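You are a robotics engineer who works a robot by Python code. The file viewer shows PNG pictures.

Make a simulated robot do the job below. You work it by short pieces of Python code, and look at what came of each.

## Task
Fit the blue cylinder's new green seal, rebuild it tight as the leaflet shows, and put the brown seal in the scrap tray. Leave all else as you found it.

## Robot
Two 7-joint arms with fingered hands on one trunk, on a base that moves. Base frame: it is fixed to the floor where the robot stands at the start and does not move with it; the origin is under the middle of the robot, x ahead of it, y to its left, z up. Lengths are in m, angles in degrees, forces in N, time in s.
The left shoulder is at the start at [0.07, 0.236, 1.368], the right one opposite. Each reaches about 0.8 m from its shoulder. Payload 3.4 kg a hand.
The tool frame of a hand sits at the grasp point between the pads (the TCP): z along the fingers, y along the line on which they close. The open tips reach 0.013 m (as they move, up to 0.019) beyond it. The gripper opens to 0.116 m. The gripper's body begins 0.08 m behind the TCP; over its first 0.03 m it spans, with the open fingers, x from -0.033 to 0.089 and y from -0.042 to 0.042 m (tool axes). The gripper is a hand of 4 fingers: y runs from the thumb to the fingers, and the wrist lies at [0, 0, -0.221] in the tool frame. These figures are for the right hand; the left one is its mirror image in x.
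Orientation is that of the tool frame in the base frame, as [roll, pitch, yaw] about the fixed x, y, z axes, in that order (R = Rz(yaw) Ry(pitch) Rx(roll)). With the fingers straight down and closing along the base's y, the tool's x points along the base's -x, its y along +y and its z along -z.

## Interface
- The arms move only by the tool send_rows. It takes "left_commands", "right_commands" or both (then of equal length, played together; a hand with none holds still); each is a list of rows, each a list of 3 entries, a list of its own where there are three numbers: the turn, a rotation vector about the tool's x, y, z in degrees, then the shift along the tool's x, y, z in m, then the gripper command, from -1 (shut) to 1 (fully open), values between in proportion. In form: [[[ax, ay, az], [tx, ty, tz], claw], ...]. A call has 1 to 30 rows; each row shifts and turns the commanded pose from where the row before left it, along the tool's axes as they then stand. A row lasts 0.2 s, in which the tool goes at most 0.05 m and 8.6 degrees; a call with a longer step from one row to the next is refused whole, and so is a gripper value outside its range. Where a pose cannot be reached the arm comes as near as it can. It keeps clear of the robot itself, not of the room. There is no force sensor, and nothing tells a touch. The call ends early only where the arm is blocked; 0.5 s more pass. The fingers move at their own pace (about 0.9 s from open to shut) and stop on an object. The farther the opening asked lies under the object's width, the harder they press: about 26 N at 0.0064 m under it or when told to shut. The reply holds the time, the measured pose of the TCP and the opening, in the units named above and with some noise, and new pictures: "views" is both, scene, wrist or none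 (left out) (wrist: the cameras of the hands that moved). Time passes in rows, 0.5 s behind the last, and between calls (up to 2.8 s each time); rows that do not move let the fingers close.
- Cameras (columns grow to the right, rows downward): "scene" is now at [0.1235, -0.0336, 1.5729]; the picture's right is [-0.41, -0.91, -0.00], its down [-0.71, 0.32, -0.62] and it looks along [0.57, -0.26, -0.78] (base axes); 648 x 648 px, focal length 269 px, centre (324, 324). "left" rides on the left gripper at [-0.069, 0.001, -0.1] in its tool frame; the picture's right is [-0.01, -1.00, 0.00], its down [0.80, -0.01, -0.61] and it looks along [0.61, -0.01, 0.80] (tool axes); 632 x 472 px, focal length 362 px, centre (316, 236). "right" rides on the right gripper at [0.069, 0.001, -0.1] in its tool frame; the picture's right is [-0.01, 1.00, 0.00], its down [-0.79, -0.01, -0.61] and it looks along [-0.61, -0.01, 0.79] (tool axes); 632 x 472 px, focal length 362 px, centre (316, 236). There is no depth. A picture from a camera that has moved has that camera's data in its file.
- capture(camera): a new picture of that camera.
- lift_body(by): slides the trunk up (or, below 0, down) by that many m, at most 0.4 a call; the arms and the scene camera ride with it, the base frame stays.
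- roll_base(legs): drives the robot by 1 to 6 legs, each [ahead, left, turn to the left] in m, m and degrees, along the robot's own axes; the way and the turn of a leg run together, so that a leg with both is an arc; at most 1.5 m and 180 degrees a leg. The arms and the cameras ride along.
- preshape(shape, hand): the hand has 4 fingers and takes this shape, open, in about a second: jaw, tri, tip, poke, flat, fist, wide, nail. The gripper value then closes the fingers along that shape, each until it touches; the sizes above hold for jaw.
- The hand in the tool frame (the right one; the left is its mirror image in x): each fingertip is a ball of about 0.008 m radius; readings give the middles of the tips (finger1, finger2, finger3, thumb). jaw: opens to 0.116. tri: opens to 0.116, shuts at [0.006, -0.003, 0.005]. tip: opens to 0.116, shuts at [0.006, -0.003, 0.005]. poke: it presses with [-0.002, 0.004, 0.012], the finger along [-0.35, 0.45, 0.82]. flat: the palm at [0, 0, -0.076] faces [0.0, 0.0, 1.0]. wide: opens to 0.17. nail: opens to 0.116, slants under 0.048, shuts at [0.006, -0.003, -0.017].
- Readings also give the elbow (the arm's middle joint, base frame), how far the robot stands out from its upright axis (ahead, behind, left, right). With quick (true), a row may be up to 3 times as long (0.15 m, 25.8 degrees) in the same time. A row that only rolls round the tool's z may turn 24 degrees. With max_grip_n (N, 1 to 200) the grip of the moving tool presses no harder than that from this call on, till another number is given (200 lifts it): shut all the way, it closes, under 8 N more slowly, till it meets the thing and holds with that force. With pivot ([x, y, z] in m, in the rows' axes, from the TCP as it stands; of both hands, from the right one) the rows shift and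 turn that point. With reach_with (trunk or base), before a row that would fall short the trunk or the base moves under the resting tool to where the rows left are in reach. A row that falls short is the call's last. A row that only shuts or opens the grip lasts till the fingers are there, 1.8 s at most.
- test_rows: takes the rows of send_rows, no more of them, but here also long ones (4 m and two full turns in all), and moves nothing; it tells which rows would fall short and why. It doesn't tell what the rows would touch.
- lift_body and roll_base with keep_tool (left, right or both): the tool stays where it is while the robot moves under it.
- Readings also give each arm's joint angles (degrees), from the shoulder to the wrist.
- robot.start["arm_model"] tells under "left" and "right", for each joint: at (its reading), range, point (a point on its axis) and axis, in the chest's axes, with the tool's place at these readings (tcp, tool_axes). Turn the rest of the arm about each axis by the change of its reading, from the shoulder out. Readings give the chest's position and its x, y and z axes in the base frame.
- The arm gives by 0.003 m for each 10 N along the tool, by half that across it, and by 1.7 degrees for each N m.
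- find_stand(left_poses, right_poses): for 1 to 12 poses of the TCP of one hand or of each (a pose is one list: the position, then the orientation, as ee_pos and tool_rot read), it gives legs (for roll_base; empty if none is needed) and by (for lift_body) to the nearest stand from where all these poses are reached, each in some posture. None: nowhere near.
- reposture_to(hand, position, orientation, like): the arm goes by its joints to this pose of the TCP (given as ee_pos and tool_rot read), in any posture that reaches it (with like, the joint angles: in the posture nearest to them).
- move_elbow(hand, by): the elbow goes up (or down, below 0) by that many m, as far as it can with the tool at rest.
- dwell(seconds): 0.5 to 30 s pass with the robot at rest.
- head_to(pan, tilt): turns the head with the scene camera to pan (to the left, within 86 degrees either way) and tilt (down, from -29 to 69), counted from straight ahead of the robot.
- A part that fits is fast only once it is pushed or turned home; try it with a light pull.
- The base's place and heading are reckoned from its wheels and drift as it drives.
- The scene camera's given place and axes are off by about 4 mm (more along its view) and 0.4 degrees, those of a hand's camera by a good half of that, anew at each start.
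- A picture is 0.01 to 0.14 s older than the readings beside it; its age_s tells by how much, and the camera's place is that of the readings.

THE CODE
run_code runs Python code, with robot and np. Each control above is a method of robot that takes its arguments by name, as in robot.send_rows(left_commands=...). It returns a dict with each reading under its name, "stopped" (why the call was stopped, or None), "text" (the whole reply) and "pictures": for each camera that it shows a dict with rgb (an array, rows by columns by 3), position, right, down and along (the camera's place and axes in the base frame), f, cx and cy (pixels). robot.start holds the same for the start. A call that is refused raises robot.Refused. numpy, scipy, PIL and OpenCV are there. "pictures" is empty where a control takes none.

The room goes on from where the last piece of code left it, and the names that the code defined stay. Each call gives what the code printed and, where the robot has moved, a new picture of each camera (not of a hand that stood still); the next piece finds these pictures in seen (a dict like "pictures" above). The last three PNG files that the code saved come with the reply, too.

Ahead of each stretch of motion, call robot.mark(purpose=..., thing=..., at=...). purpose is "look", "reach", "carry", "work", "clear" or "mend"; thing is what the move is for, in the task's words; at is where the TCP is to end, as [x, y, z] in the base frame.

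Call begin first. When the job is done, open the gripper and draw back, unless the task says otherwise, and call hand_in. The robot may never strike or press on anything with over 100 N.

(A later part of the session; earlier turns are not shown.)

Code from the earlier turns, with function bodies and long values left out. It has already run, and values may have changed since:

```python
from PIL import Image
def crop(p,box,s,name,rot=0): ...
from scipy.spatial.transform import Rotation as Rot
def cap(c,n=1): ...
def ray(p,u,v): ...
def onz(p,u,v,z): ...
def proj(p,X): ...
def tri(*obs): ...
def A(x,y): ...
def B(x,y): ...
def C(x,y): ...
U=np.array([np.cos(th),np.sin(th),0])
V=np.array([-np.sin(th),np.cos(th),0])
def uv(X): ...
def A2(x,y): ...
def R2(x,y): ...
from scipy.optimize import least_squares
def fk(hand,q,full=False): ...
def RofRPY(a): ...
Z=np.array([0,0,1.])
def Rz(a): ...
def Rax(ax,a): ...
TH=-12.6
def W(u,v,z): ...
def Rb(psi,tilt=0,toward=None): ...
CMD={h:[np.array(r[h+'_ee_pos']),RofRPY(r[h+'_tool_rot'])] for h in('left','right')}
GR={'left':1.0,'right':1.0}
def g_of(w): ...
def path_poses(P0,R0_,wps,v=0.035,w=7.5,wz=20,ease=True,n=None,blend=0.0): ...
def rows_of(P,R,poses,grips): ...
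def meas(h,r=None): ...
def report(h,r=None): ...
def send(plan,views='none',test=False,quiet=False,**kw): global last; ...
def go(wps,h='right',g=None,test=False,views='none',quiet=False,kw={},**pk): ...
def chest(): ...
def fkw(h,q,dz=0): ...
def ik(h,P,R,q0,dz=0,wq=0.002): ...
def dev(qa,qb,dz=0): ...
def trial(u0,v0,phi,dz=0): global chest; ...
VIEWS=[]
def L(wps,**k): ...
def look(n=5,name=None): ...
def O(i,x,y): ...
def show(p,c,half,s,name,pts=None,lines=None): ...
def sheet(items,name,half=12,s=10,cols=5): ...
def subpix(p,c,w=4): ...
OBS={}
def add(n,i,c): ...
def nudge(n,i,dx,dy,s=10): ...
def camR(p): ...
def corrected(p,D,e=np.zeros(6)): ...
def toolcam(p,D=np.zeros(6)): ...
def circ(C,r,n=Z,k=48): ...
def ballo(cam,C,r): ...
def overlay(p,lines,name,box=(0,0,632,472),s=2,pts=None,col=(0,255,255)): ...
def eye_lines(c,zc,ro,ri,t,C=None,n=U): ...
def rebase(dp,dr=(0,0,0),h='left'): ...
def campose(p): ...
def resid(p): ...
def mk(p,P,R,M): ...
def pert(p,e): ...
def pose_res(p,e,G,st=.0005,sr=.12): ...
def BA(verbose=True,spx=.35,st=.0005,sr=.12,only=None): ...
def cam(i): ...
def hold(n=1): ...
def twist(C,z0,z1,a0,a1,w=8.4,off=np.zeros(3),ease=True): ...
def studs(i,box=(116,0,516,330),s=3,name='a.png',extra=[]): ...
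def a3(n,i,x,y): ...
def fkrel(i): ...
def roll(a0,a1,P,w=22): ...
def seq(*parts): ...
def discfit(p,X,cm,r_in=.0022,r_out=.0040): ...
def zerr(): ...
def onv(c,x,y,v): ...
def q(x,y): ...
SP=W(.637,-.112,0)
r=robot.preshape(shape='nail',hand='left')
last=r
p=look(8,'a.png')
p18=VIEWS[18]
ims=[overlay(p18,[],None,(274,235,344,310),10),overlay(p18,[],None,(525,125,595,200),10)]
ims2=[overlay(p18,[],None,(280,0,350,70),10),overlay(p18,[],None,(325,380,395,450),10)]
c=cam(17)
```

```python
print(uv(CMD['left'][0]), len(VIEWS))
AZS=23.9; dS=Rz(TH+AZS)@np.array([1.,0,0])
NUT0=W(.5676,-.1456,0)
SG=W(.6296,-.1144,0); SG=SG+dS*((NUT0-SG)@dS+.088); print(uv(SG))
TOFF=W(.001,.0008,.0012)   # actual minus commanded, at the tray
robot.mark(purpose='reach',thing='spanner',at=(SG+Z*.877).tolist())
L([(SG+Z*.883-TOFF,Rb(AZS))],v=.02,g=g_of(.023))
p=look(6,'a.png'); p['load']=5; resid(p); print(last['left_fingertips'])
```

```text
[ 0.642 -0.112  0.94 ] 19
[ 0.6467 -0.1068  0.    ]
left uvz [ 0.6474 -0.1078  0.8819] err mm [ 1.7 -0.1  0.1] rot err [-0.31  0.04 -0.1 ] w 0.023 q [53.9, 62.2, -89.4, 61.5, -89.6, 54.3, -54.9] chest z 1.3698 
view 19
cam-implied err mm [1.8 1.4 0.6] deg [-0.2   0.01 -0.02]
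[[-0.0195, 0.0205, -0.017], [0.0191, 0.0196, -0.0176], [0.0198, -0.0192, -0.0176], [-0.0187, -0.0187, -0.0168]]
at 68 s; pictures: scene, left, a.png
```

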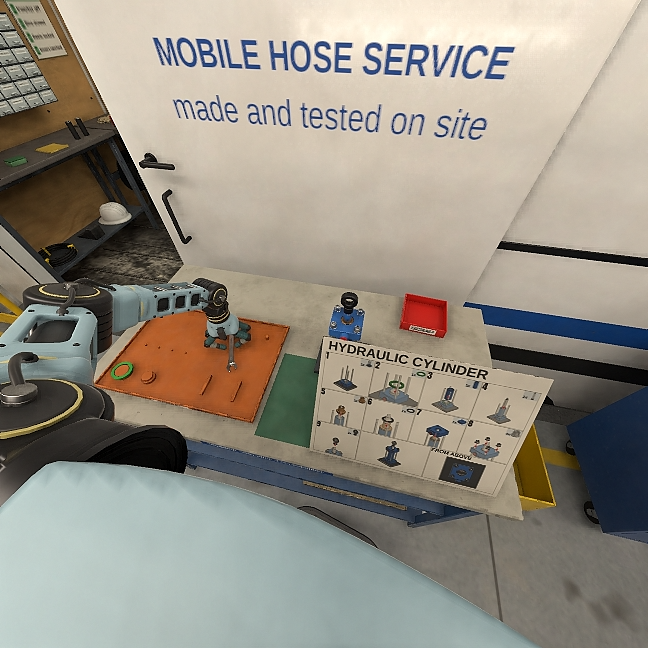

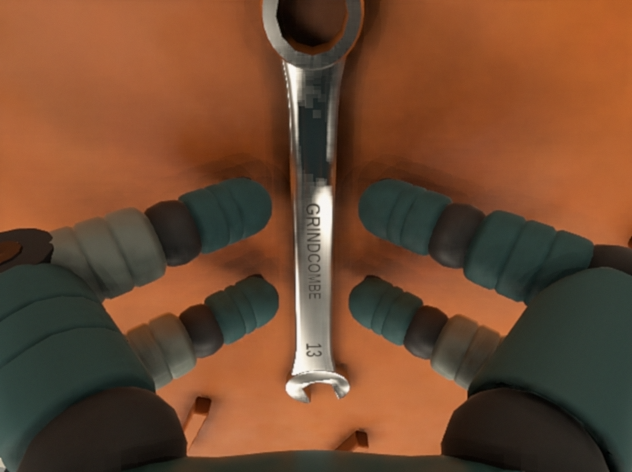

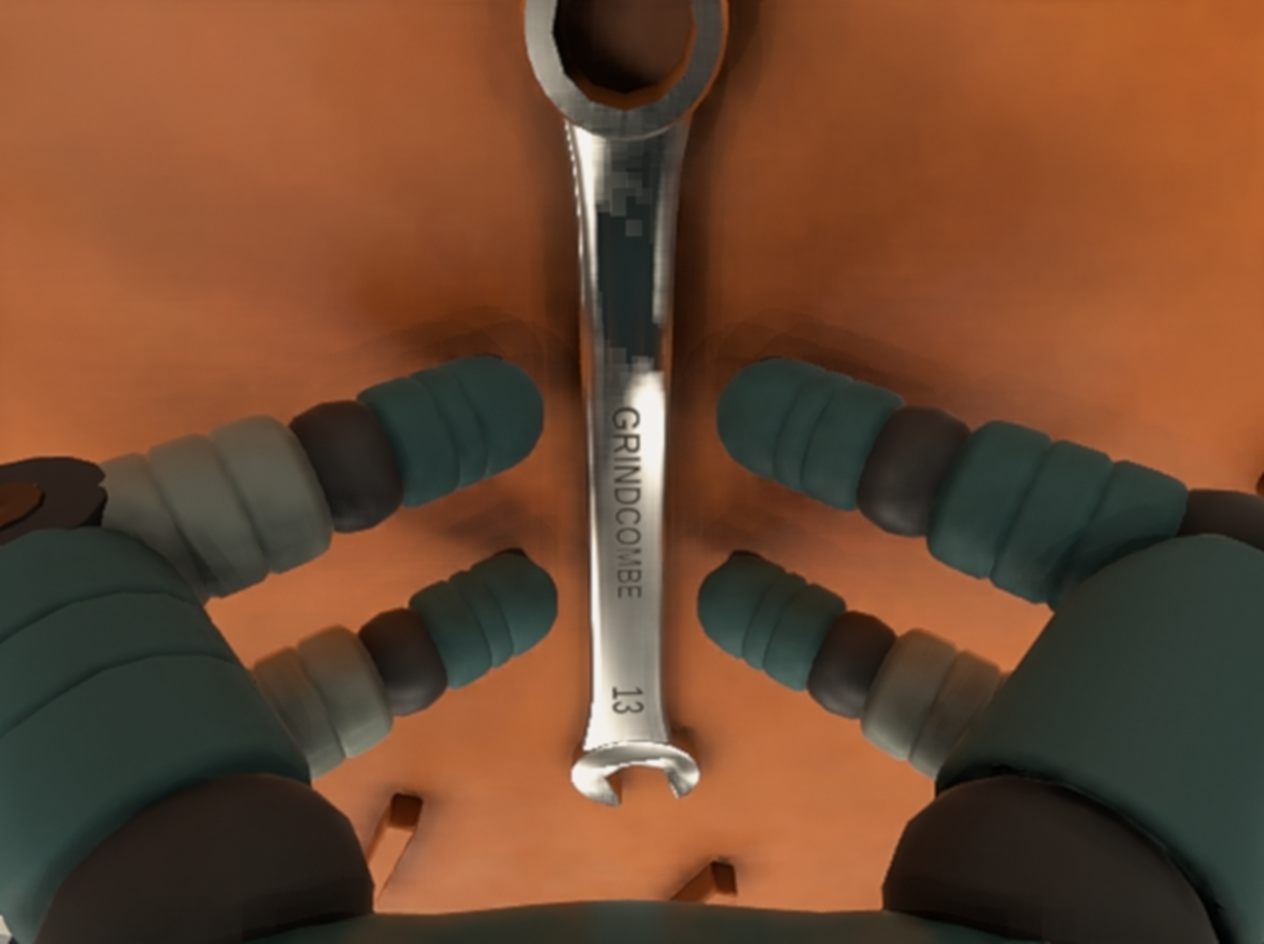

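```python
Pg=SG+Z*.8765-TOFF
L([(Pg,Rb(AZS))],v=.003); print(last['left_fingertips'],zerr())
send(seq(([(Pg,Rb(AZS))],-1)),max_grip_n=5); print(last['left_fingertips'])
p=look(4,'b.png'); p['load']=5; resid(p)
robot.mark(purpose='carry',thing='spanner',at=(SG+Z*.90).tolist())
L([(Pg+Z*.024,Rb(AZS))],v=.008,ease=False); print(last['left_fingertips'])
p=look(6,'a.png'); p['load']=5; resid(p)
```

```text
left uvz [ 0.6491 -0.1067  0.8777] err mm [3.4 1.  2.4] rot err [-0.29 -0.06 -0.1 ] w 0.023 q [53.4, 61.3, -89.3, 60.1, -89.3, 53.8, -55.4] chest z 1.3698 
[[-0.0184, 0.0184, -0.0172], [0.0191, 0.0196, -0.0176], [0.0198, -0.0192, -0.0176], [-0.0187, -0.0187, -0.0168]] 2.5321381696212786
left uvz [ 0.6474 -0.1077  0.8778] err mm [ 1.7 -0.   2.5] rot err [-0.29 -0.06 -0.1 ] w 0.0064 q [53.4, 61.2, -89.3, 60.2, -89.4, 53.7, -55.3] chest z 1.3719 
[[-0.0187, 0.0129, -0.0171], [0.0184, 0.0138, -0.017], [0.0189, -0.0111, -0.0172], [-0.019, -0.0108, -0.0165]]
view 20
cam-implied err mm [1.2 0.3 2.7] deg [-0.08 -0.06  0.02]
left uvz [ 0.6478 -0.106   0.9003] err mm [2.2 1.6 1. ] rot err [-0.18 -0.14  0.1 ] w 0.0064 q [55.4, 64.8, -88.9, 65.4, -90.7, 56.1, -53.3] chest z 1.3709 
[[-0.0185, 0.0102, -0.0187], [0.0186, 0.0099, -0.0188], [0.0191, -0.0102, -0.0189], [-0.0186, -0.0105, -0.018]]
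view 21
cam-implied err mm [2.7 2.4 0.9] deg [-0.08 -0.08 -0.04]
at 71 s; pictures: scene, left, b.png, a.png
```

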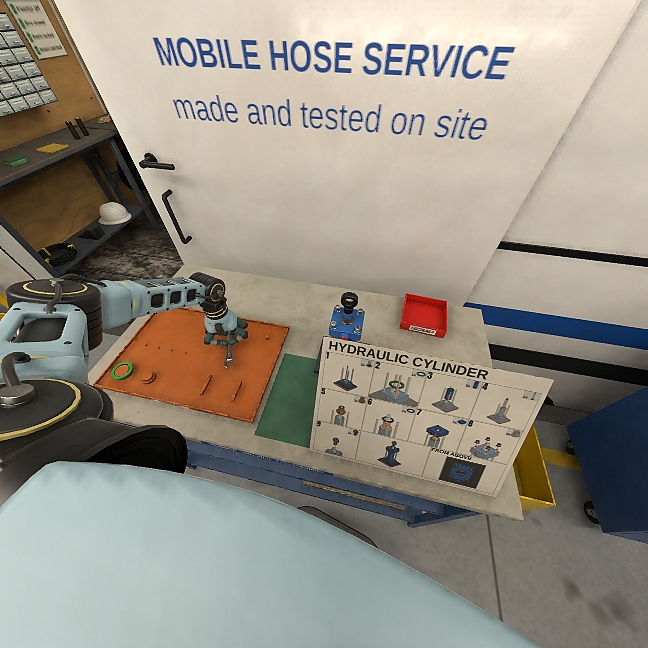

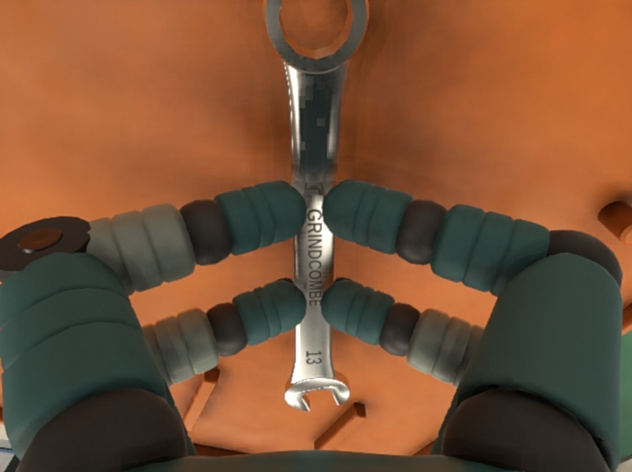

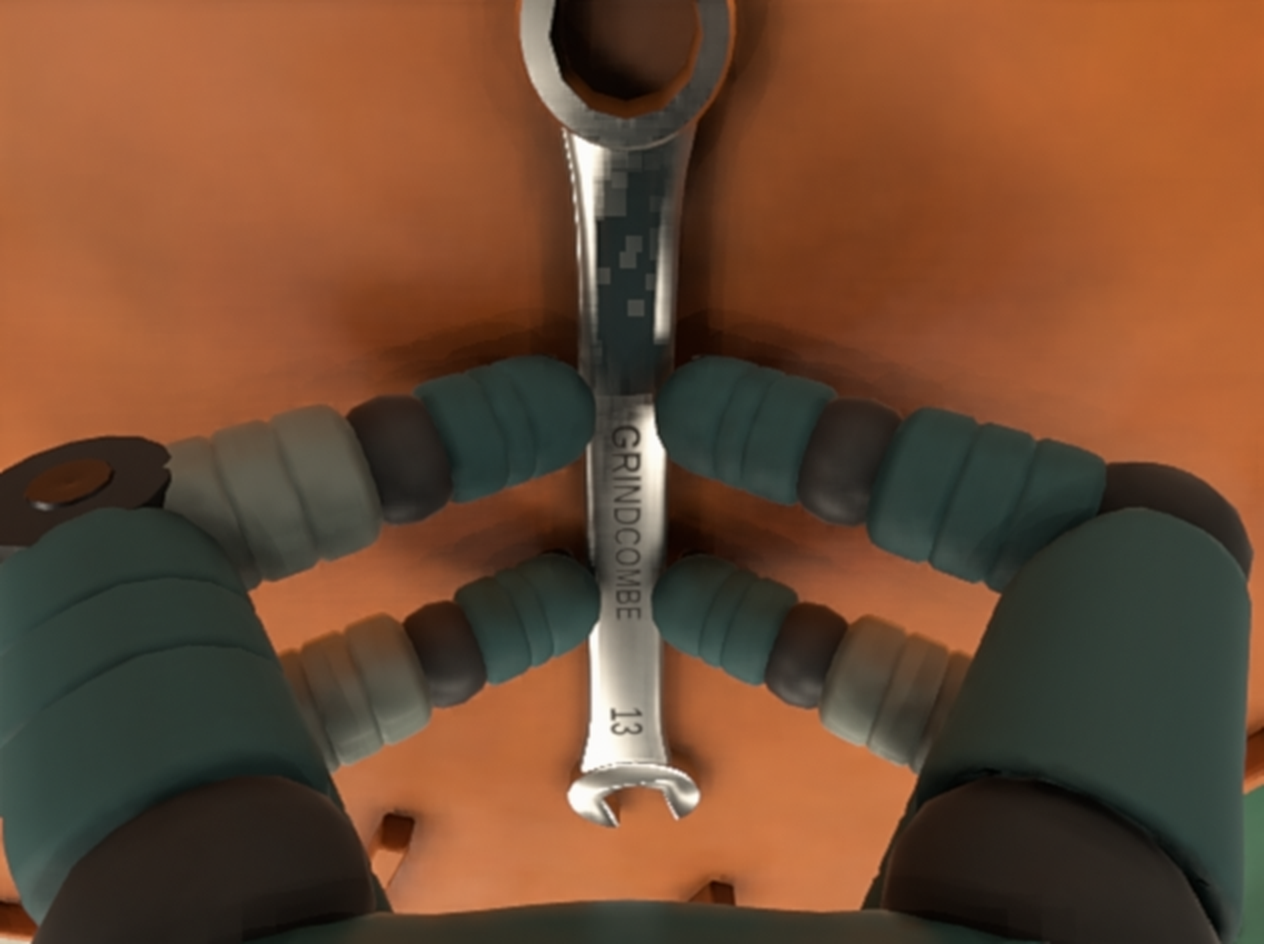

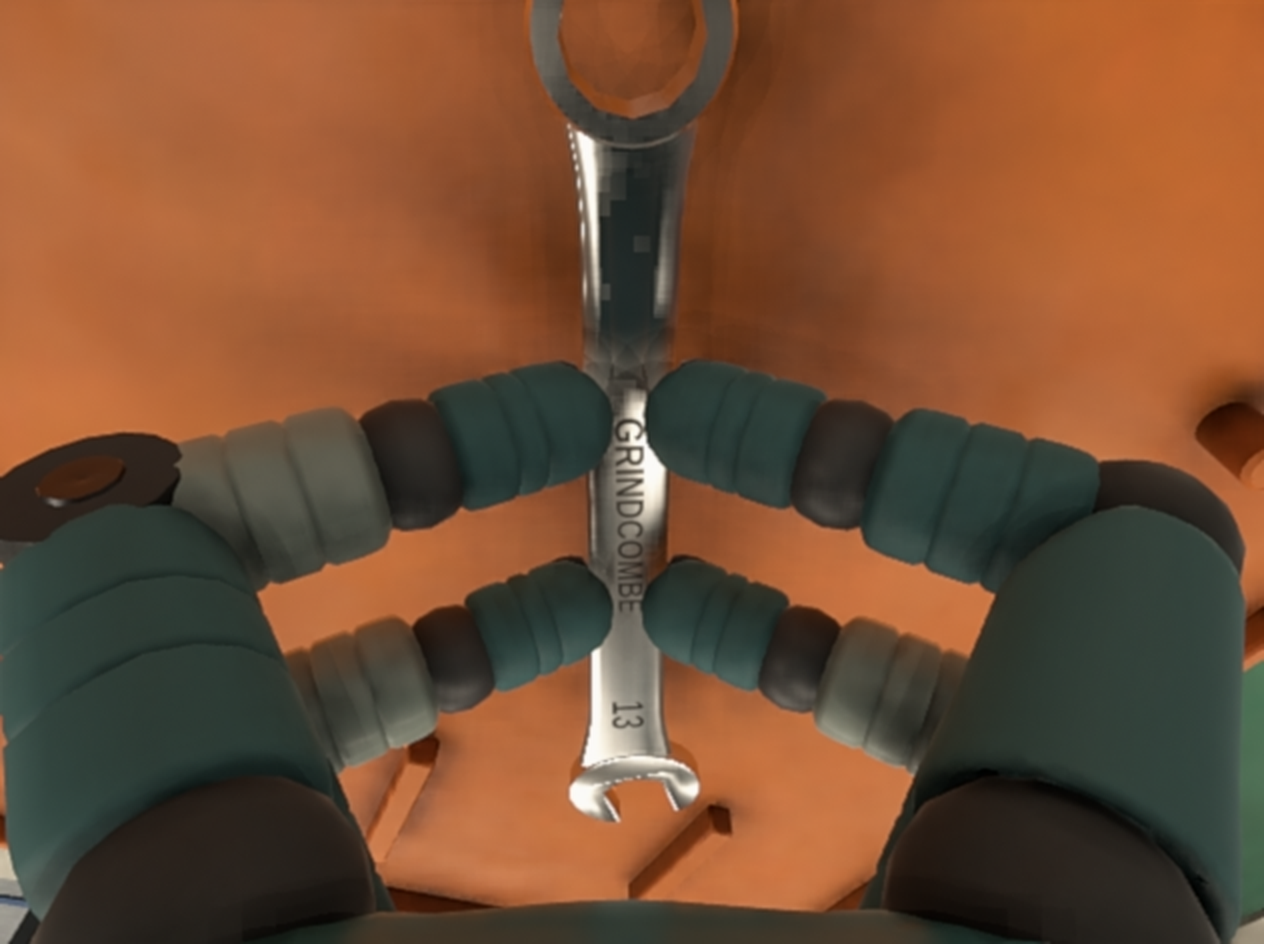

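```python
L([(Pg+Z*.03,Rb(AZS))],n=3,kw=dict(max_grip_n=26)); print(last['left_fingertips'])
p=look(8,'a.png'); p['load']=5; resid(p)
```

```text
left uvz [ 0.6481 -0.106   0.9081] err mm [2.5 1.7 2.8] rot err [-0.2  -0.04  0.1 ] w 0.0052 q [56.0, 65.9, -88.7, 66.9, -91.0, 56.9, -52.9] chest z 1.3709 
[[-0.0191, 0.0099, -0.0185], [0.0184, 0.0102, -0.0181], [0.0189, -0.0097, -0.0186], [-0.0186, -0.0094, -0.0193]]
view 22
cam-implied err mm [1.7 1.2 2.5] deg [-0.13 -0.   -0.05]
at 72 s; pictures: scene, left, a.png
```

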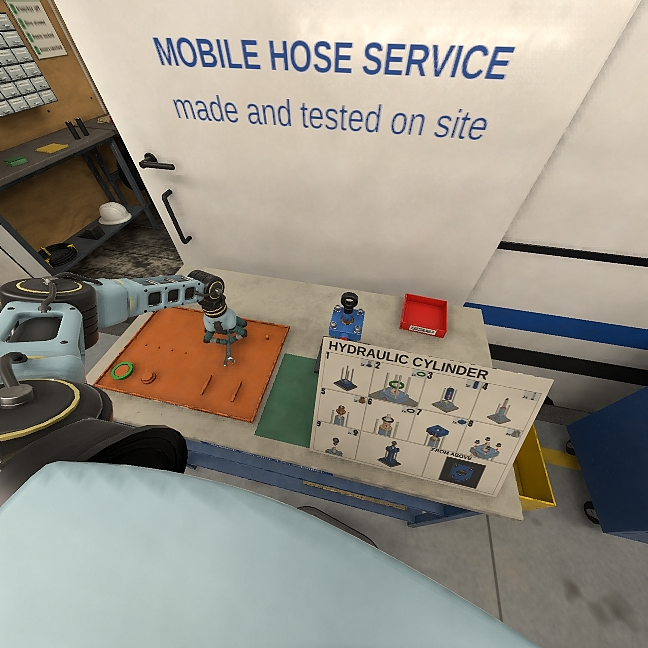

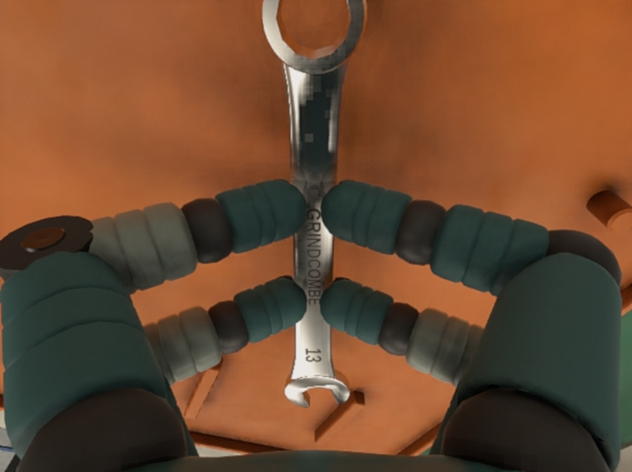

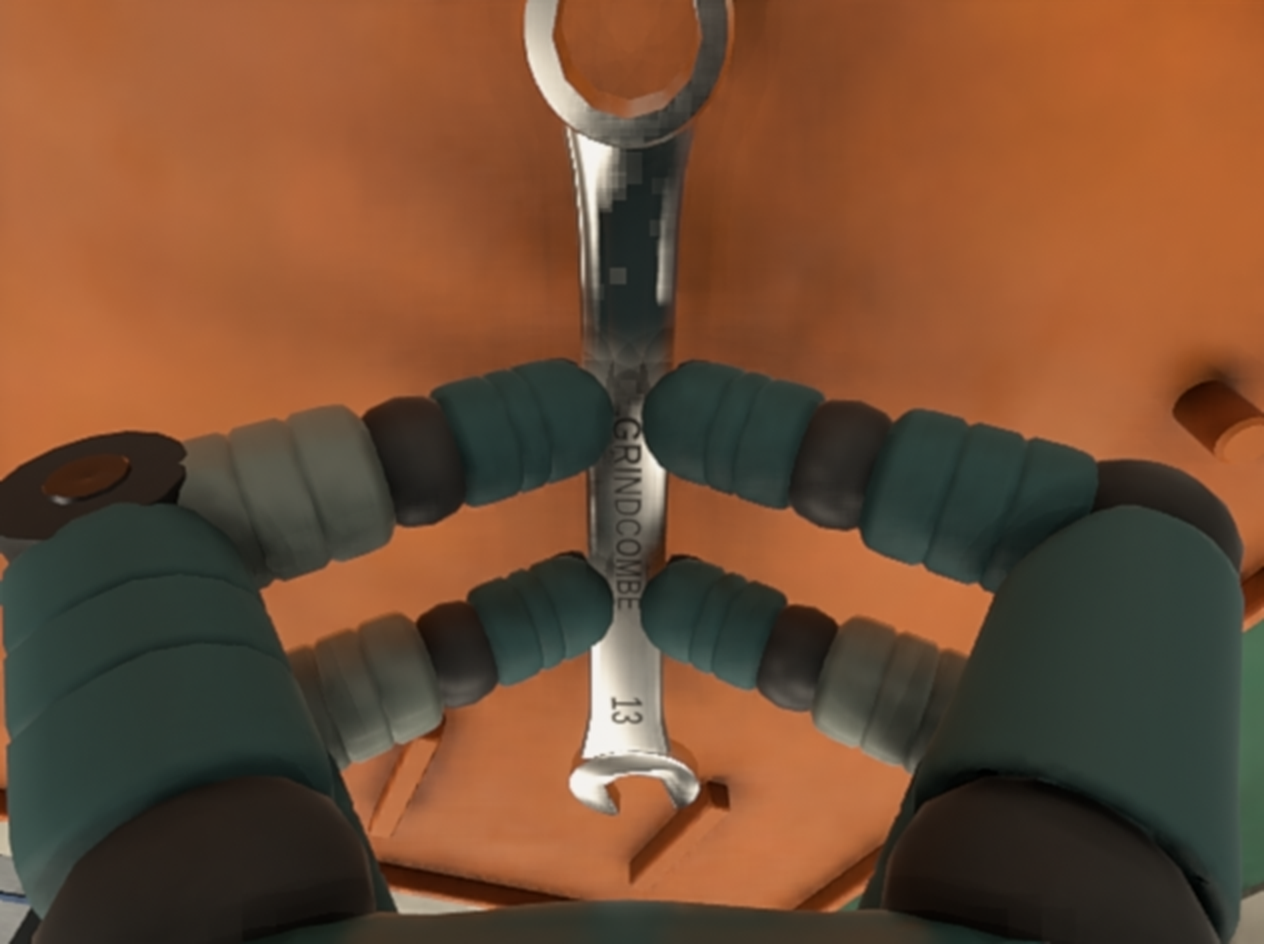

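```python
rows=[]
for i in(19,20,22):
    p=VIEWS[i]; rows.append(np.hstack([overlay(p,[],None,(276,340,356,420),6),overlay(p,[],None,(250,0,380,80),6)]))
Image.fromarray(np.vstack(rows)).save('a.png')
```

```text
at 72 s; pictures: a.png
```

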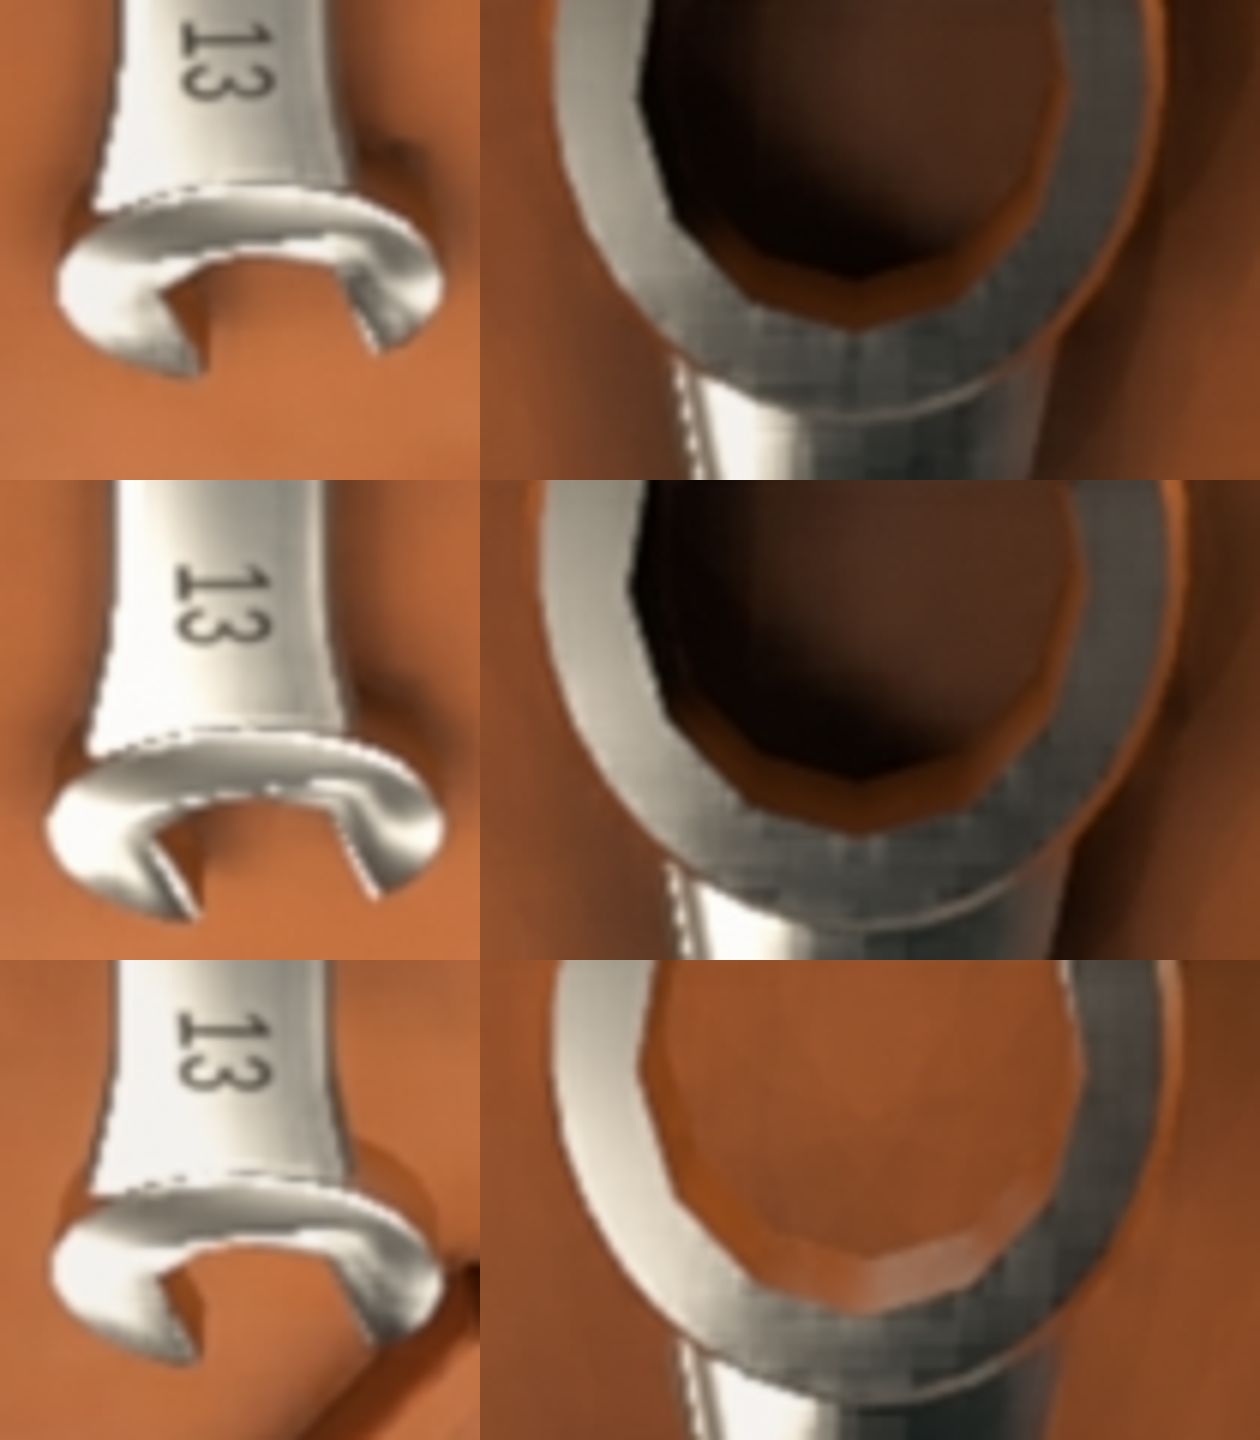

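```python
def jw(x,y): return (276+x/6,340+y/6)
def rg_(x,y): return (250+(x-480)/6,y/6)
f19=dict(sA=jw(160,288),sC=jw(343,264),sTA=jw(200,376),sTC=jw(380,353),s1=jw(185,38),rL=rg_(638,92),rN=rg_(855,333),rR=rg_(1070,85))
for n,c_ in f19.items(): add(n,19,c_)
add('rN',17,(437.3,132.8)); add('rL',17,(453.6,118.4)); add('rR',17,(447.4,144.4))
M,G,PTS,EV=BA(verbose=False); print('M',M[:3]*1000,np.degrees(M[3:]))
for n in f19: print(n,uv(PTS[n]),np.round([np.linalg.norm(proj(cam(i),PTS[n])-c_) for i,c_ in OBS[n].items()],1))
SPN={n:PTS.pop(n) for n in list(f19)+['sB']}
for n in SPN: OBS.pop(n)
def TC(p): return mk(p,np.zeros(3),np.eye(3),M)
mid=(SPN['sA']+SPN['sC'])/2; ax=(SPN['sTA']-SPN['sA'])+(SPN['sTC']-SPN['sC']); ax[2]=0; ax/=np.linalg.norm(ax)
print('jaw az',np.degrees(np.arctan2(ax@V,ax@U)),'gap',abs((SPN['sA']-SPN['sC'])@np.cross(Z,ax)),abs((SPN['sTA']-SPN['sTC'])@np.cross(Z,ax)),'len',(SPN['sTA']-SPN['sA'])@ax,(SPN['sTC']-SPN['sC'])@ax,'apex',(SPN['sB']-mid)@ax)
SPN['nut']=mid+ax*.0039; SPN['axis']=SPN['nut']+ax*.1
c19=cam(19); SPT={n:c19['R'].T@(X-c19['P']) for n,X in SPN.items()}
def sp_fit(p,f,x0=np.zeros(6)):
    tc=TC(p)
    def T(x,X): return Rot.from_rotvec(x[3:]).apply(X)+x[:3]
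    def res(x): return np.concatenate([(proj(tc,T(x,SPT[n]))-c_)/.4 for n,c_ in f.items()]+[[x[3]/np.radians(2),x[4]/np.radians(3),x[0]/.003,(x[2]+.003)/.004]])
    s=least_squares(res,x0,x_scale=1e-3); o={n:T(s.x,X) for n,X in SPT.items()}
    d=o['axis']-o['nut']; print('shift mm',(s.x[:3]*1000).round(1),'rot',np.degrees(s.x[3:]).round(1),'res',np.abs(s.fun[:-4]*.4).max().round(1),'nut in tool',o['nut'],'jaw angle',np.degrees(np.arctan2(d[1],d[0])).round(1))
    return o
f22=dict(sA=jw(155,320),sC=jw(335,300),sTA=jw(195,404),sTC=jw(372,385),s1=jw(182,68),rL=rg_(638,110),rN=rg_(865,357),rR=rg_(1085,110))
print(SPT['nut']); SH=sp_fit(VIEWS[22],f22)
# nut hexagon bearings
def hexa(C,a,r=.0075): t=np.radians(a+np.arange(7)*60); return np.array(C)+r*(np.outer(np.cos(t),U)+np.outer(np.sin(t),V))
ims=[]
for i in(3,10):
    c=cam(i)
    for n in('FL','BL','BR','FR'):
        m=proj(c,PTS[n]); X=PTS[n]+Z*.0007
        ims.append(overlay(c,[proj(c,hexa(X,90))],None,(int(m[0])-22,int(m[1])-22,int(m[0])+22,int(m[1])+22),8))
Image.fromarray(np.vstack([np.hstack(ims[:4]),np.hstack(ims[4:])])).save('a.png')
```

```text
M [-2.2018 -0.5928  0.0077] [-0.0651 -0.1312 -0.0285]
sA [ 0.5664 -0.1378  0.8912] [0.  0.7 0.6]
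sC [ 0.5753 -0.1483  0.8914] [0.7 0.7 0.9]
sTA [ 0.5557 -0.1459  0.8913] [1.  0.5 0.7]
sTC [ 0.5649 -0.1569  0.8914] [0.1 0.6 0.5]
s1 [ 0.5968 -0.1265  0.8917] [0.2 0.2 0.3]
rL [ 0.7004 -0.0747  0.8957] [0.1 0.2]
rN [ 0.6969 -0.0843  0.8972] [0.1 0.3]
rR [ 0.7066 -0.0878  0.896 ] [0.2 0.4]
jaw az -141.58843090082726 gap 0.013759540064516771 0.014233117443154792 len 0.013353043035693386 0.01347692279692812 apex -0.0039928497961255185
[ 0.0884 -0.003  -0.0091]
shift mm [ 0.3 -0.2 -2.6] rot [ 1.1 -0.1  0.3] res 0.5 nut in tool [ 0.0887 -0.0025 -0.0115] jaw angle -14.2
at 72 s; pictures: a.png
```

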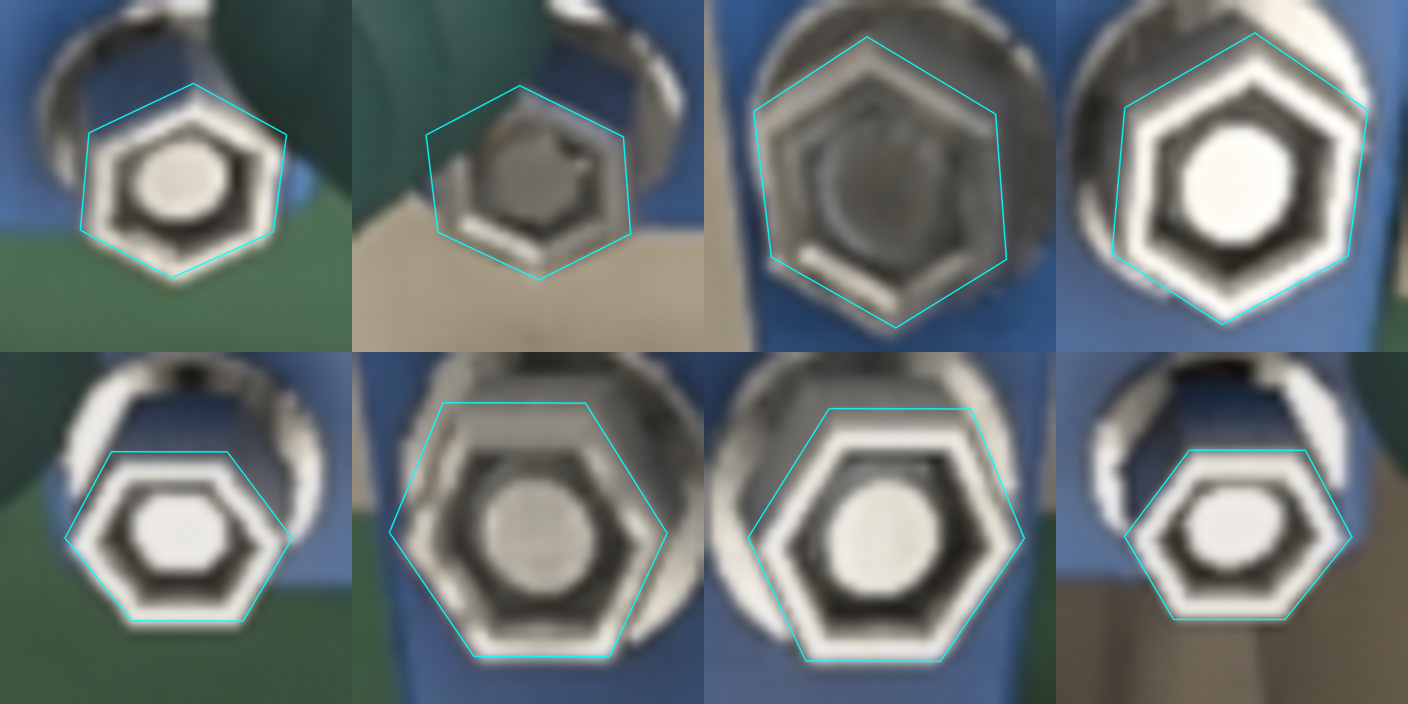

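```python
def dvec(a): return Rz(TH+a)@np.array([1.,0,0])
NUT={n:np.r_[PTS[n][:2],0] for n in('FL','BL','BR','FR')}
ZJ=1.0742
def jawang(SH): d=SH['axis']-SH['nut']; return -np.degrees(np.arctan2(d[1],d[0]))
def sp_pose(n,psi,back=0,dz=0,corr=np.zeros(3)):
    R=Rb(psi); ja=dvec(psi+180+jawang(SH))
    return (NUT[n]-ja*back+Z*(ZJ+dz)-R@SH['nut']+corr,R)
psi=90-jawang(SH); print(psi)
tgt=sp_pose('FL',psi,.020,.001); print(uv(tgt[0]))
robot.mark(purpose='carry',thing='spanner to the front left nut',at=tgt[0].tolist())
wps=[(W(.65,-.15,1.0),Rb(40)),(tgt[0]+W(0,.05,.012),Rb(psi)),tgt]
L(wps,v=.04,blend=1.2)
p=look(8); p['load']=2; resid(p); i=len(VIEWS)-1
def spview(i,n,name='a.png',box=(256,350,376,450),s=11):
    c=cam(i); tc=TC(VIEWS[i])
    return overlay(c,[proj(c,hexa(NUT[n]+Z*1.076,HEX[n]))],name,box,s,pts=[proj(tc,SH[k]) for k in('sA','sC','sTA','sTC','s1','nut')])
HEX={n:90. for n in NUT}
spview(i,'FL');
```

```text
75.81641967035655
[ 0.6629 -0.3199  1.0637]
left uvz [ 0.6625 -0.3204  1.0649] err mm [-0.4 -0.5  1.2] rot err [ 0.09 -0.27 -0.02] w 0.0044 q [74.6, 56.5, -84.1, 92.9, -99.1, 83.3, 34.5] chest z 1.3712 
view 23
cam-implied err mm [-1.3  0.7  2. ] deg [ 0.06 -0.19 -0.06]
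at 75 s; pictures: scene, left, a.png
```

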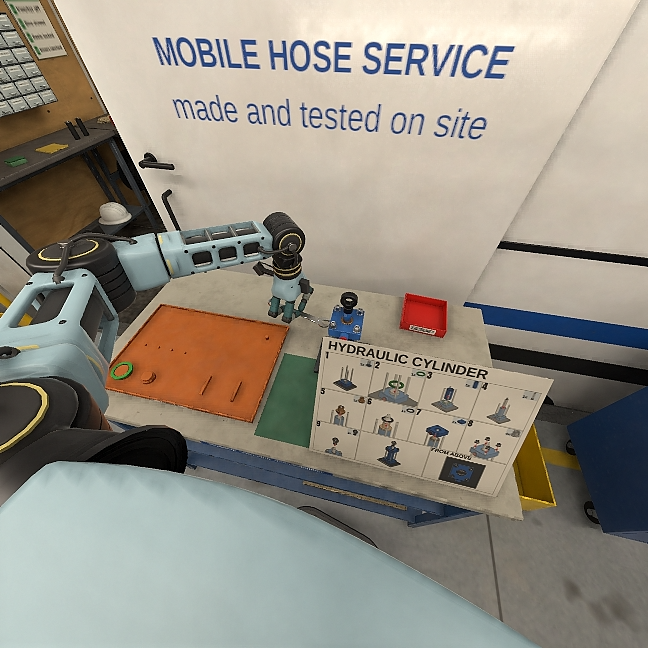

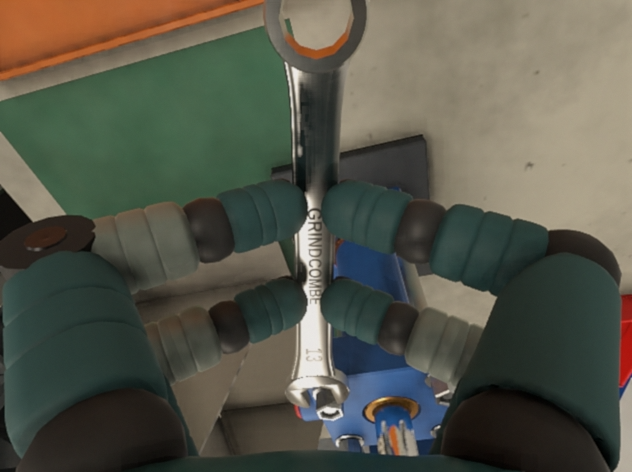

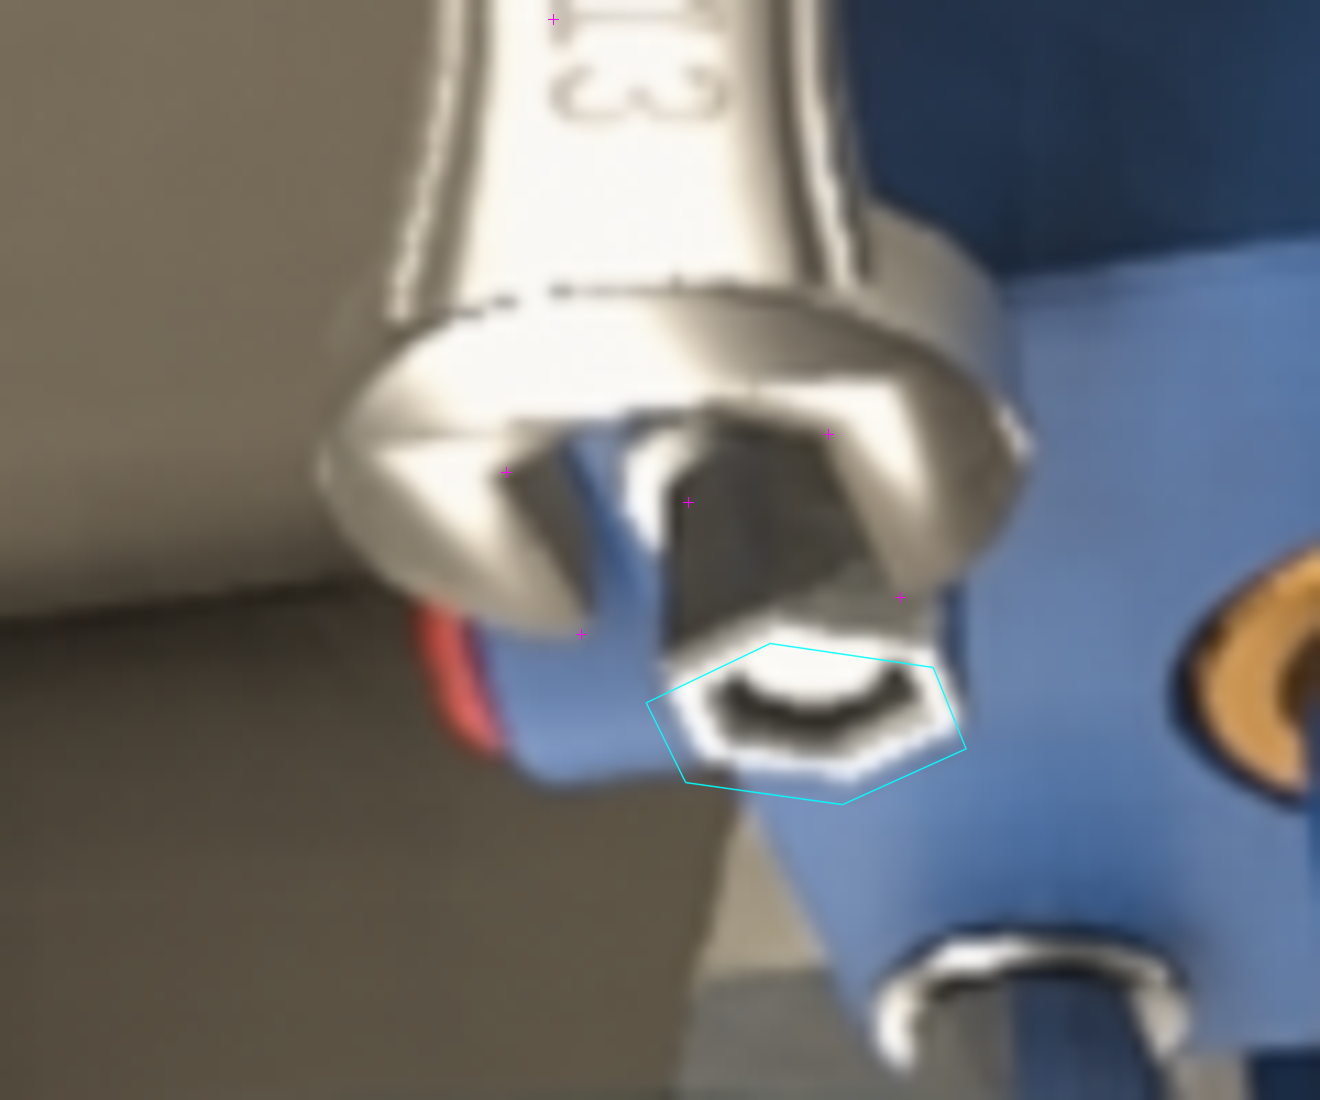

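```python
def sp_rel(i,px,back):
    "nut-top centre seen at px -> (lateral offset, nut top above jaw top) given distance along the jaw axis"
    tc=TC(VIEWS[i]); o,d=ray(tc,*px); a=SH['axis']-SH['nut']; a[2]=0; a/=np.linalg.norm(a)
    X=o+d*((back-(o-SH['nut'])@a)/(d@a)); e=X-SH['nut']; lat=e-a*(e@a); lat[2]=0
    print('lateral (tool) mm',(lat*1000).round(2),'nut top above jaw top mm',round(-e[2]*1000,2)); return VIEWS[i]['cmd'][1]@lat,-e[2]
lat,hh=sp_rel(23,(256+815/11,350+697/11),.020)
corr=lat+Z*(hh+.001-.0022); print(uv(corr)*1000)
t1=sp_pose('FL',psi,.0165,0,corr); t2=sp_pose('FL',psi,-.0005,0,corr)
robot.mark(purpose='work',thing='front left nut (loosen with the spanner)',at=t2[0].tolist())
L([t1,t2],v=.005)
p=look(8); p['load']=3; resid(p); spview(len(VIEWS)-1,'FL',box=(256,340,376,440));
```

```text
lateral (tool) mm [-0.26 -1.03  0.  ] nut top above jaw top mm -1.4
[ 1.0674  0.     -2.5957]
left uvz [ 0.6645 -0.3397  1.0631] err mm [0.5 0.6 3. ] rot err [-0.22 -0.22 -0.12] w 0.0001 q [76.0, 53.2, -86.2, 91.6, -98.8, 82.5, 36.6] chest z 1.3715 
view 24
cam-implied err mm [-0.1  1.6  1.9] deg [-0.14 -0.24 -0.1 ]
at 77 s; pictures: scene, left, a.png
```

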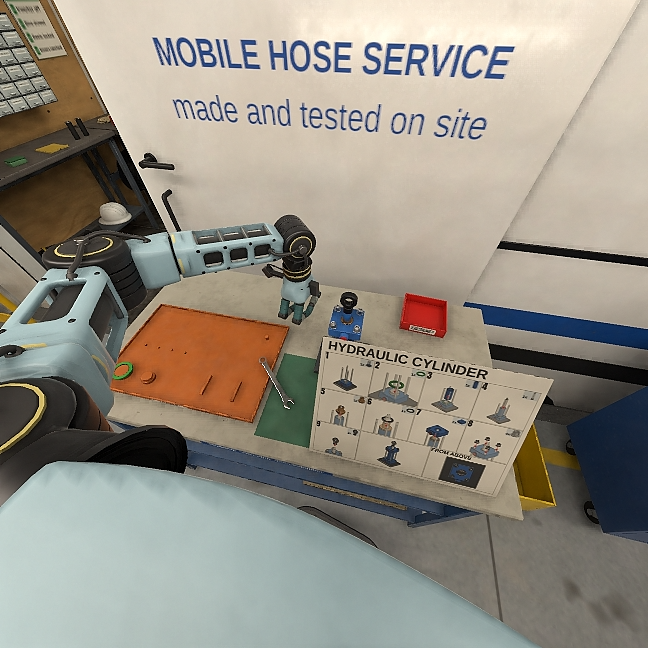

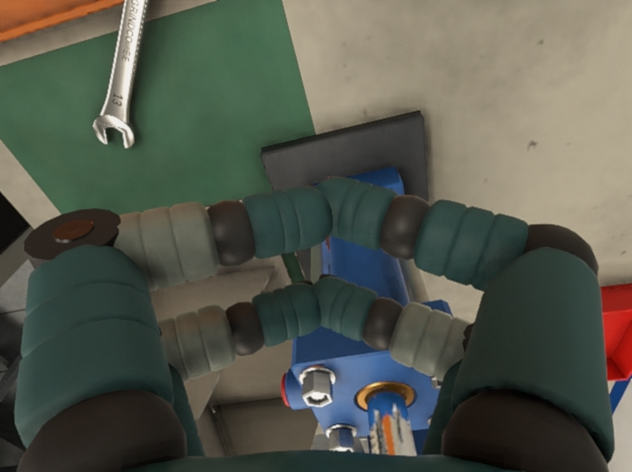

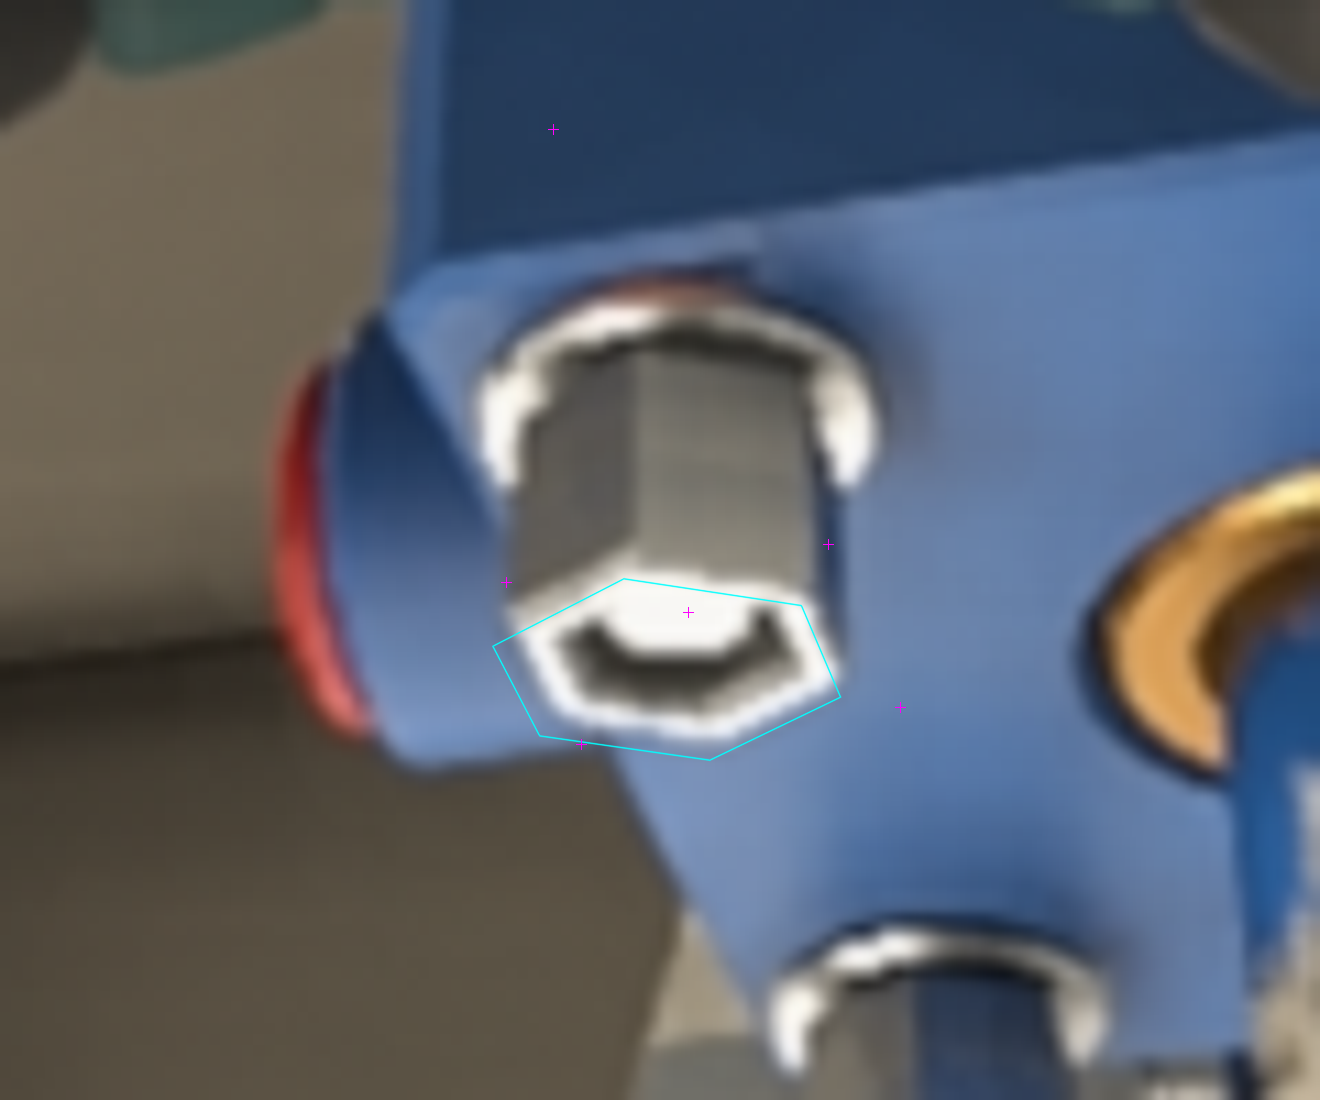

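```python
p=look(8); p['load']=2; s5=cap('scene',6)
ims=[overlay(p,[],None,(70,0,180,160),6),overlay(s5,[],None,(245,345,315,425),12)]
Image.fromarray(np.hstack(ims)).save('a.png')
c=cam(25); print(uv(onz(c,113,131,.886)),uv(onz(c,134,5,.893)))
```

```text
view 25
[ 0.5026 -0.3375  0.886 ] [ 0.566  -0.2667  0.893 ]
at 77 s; pictures: a.png
```

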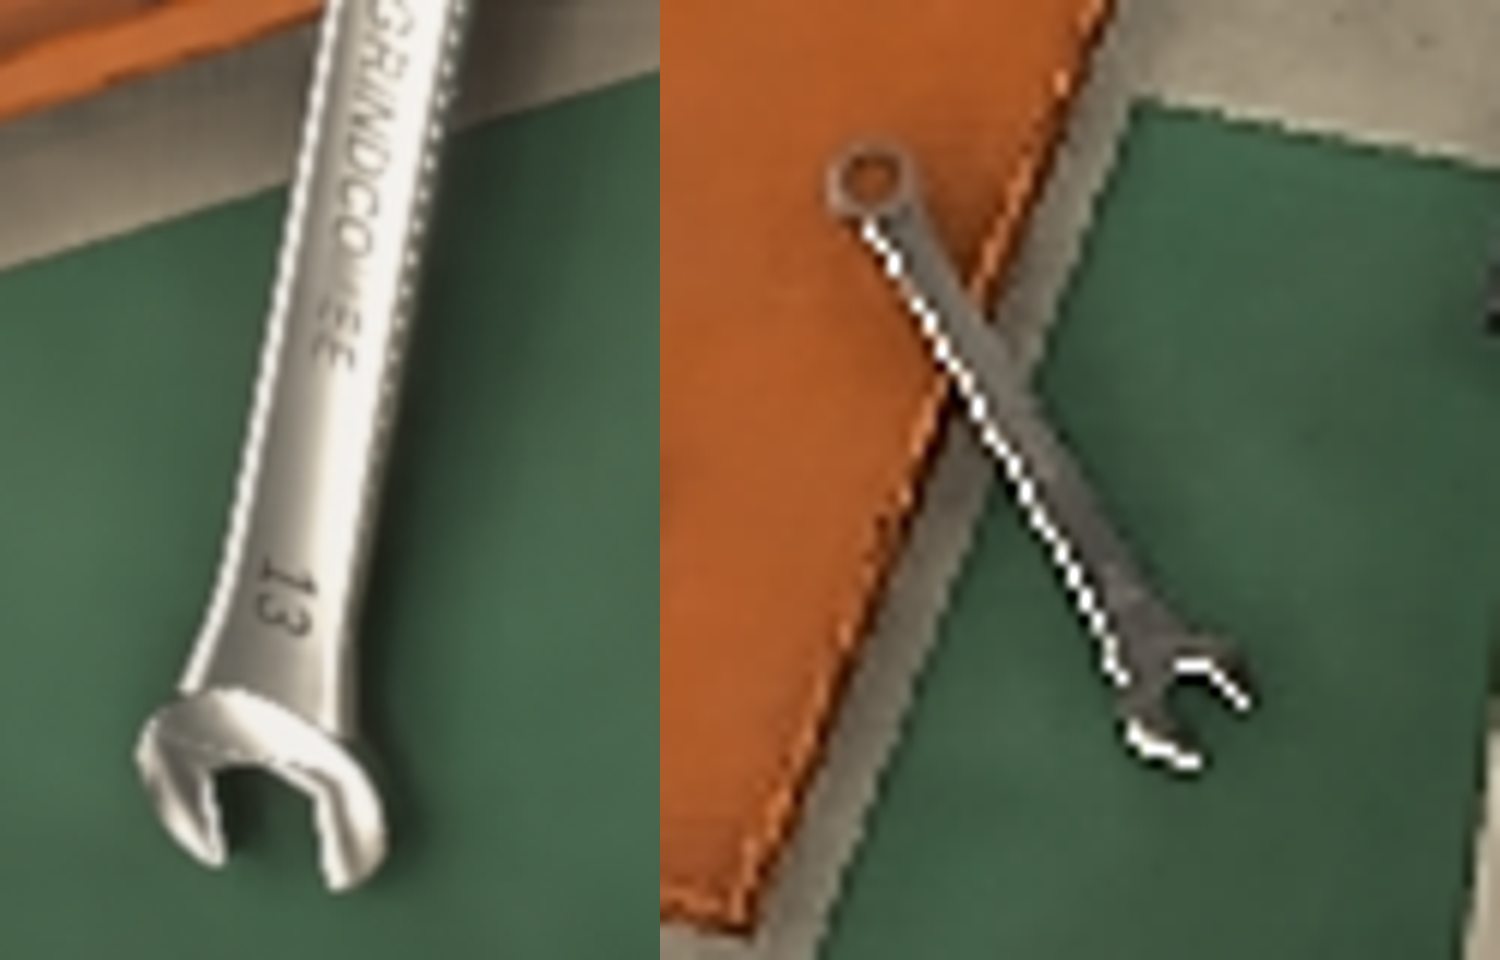

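```python
robot.mark(purpose='mend',thing='spanner (pick it up again)',at=W(.537,-.299,.892).tolist())
r=robot.preshape(shape='jaw',hand='left'); last=r; GR['left']=1.0
L([(W(.60,-.31,1.03),Rb(60)),(W(.535,-.301,.945),Rb(48,7,48))],v=.035,g=g_of(.035),blend=1.2,kw=dict(max_grip_n=12))
p=look(8,'a.png'); p['load']=4; resid(p)
```

```text
left uvz [ 0.5355 -0.3028  0.9475] err mm [ 0.5 -1.8  2.5] rot err [-0.06  0.08 -0.2 ] w 0.0351 q [61.2, 66.0, -97.1, 116.5, -123.9, 69.6, 29.5] chest z 1.372 
view 26
cam-implied err mm [-0.2 -0.4  1.9] deg [-0.04  0.16 -0.27]
at 80 s; pictures: scene, left, a.png
```

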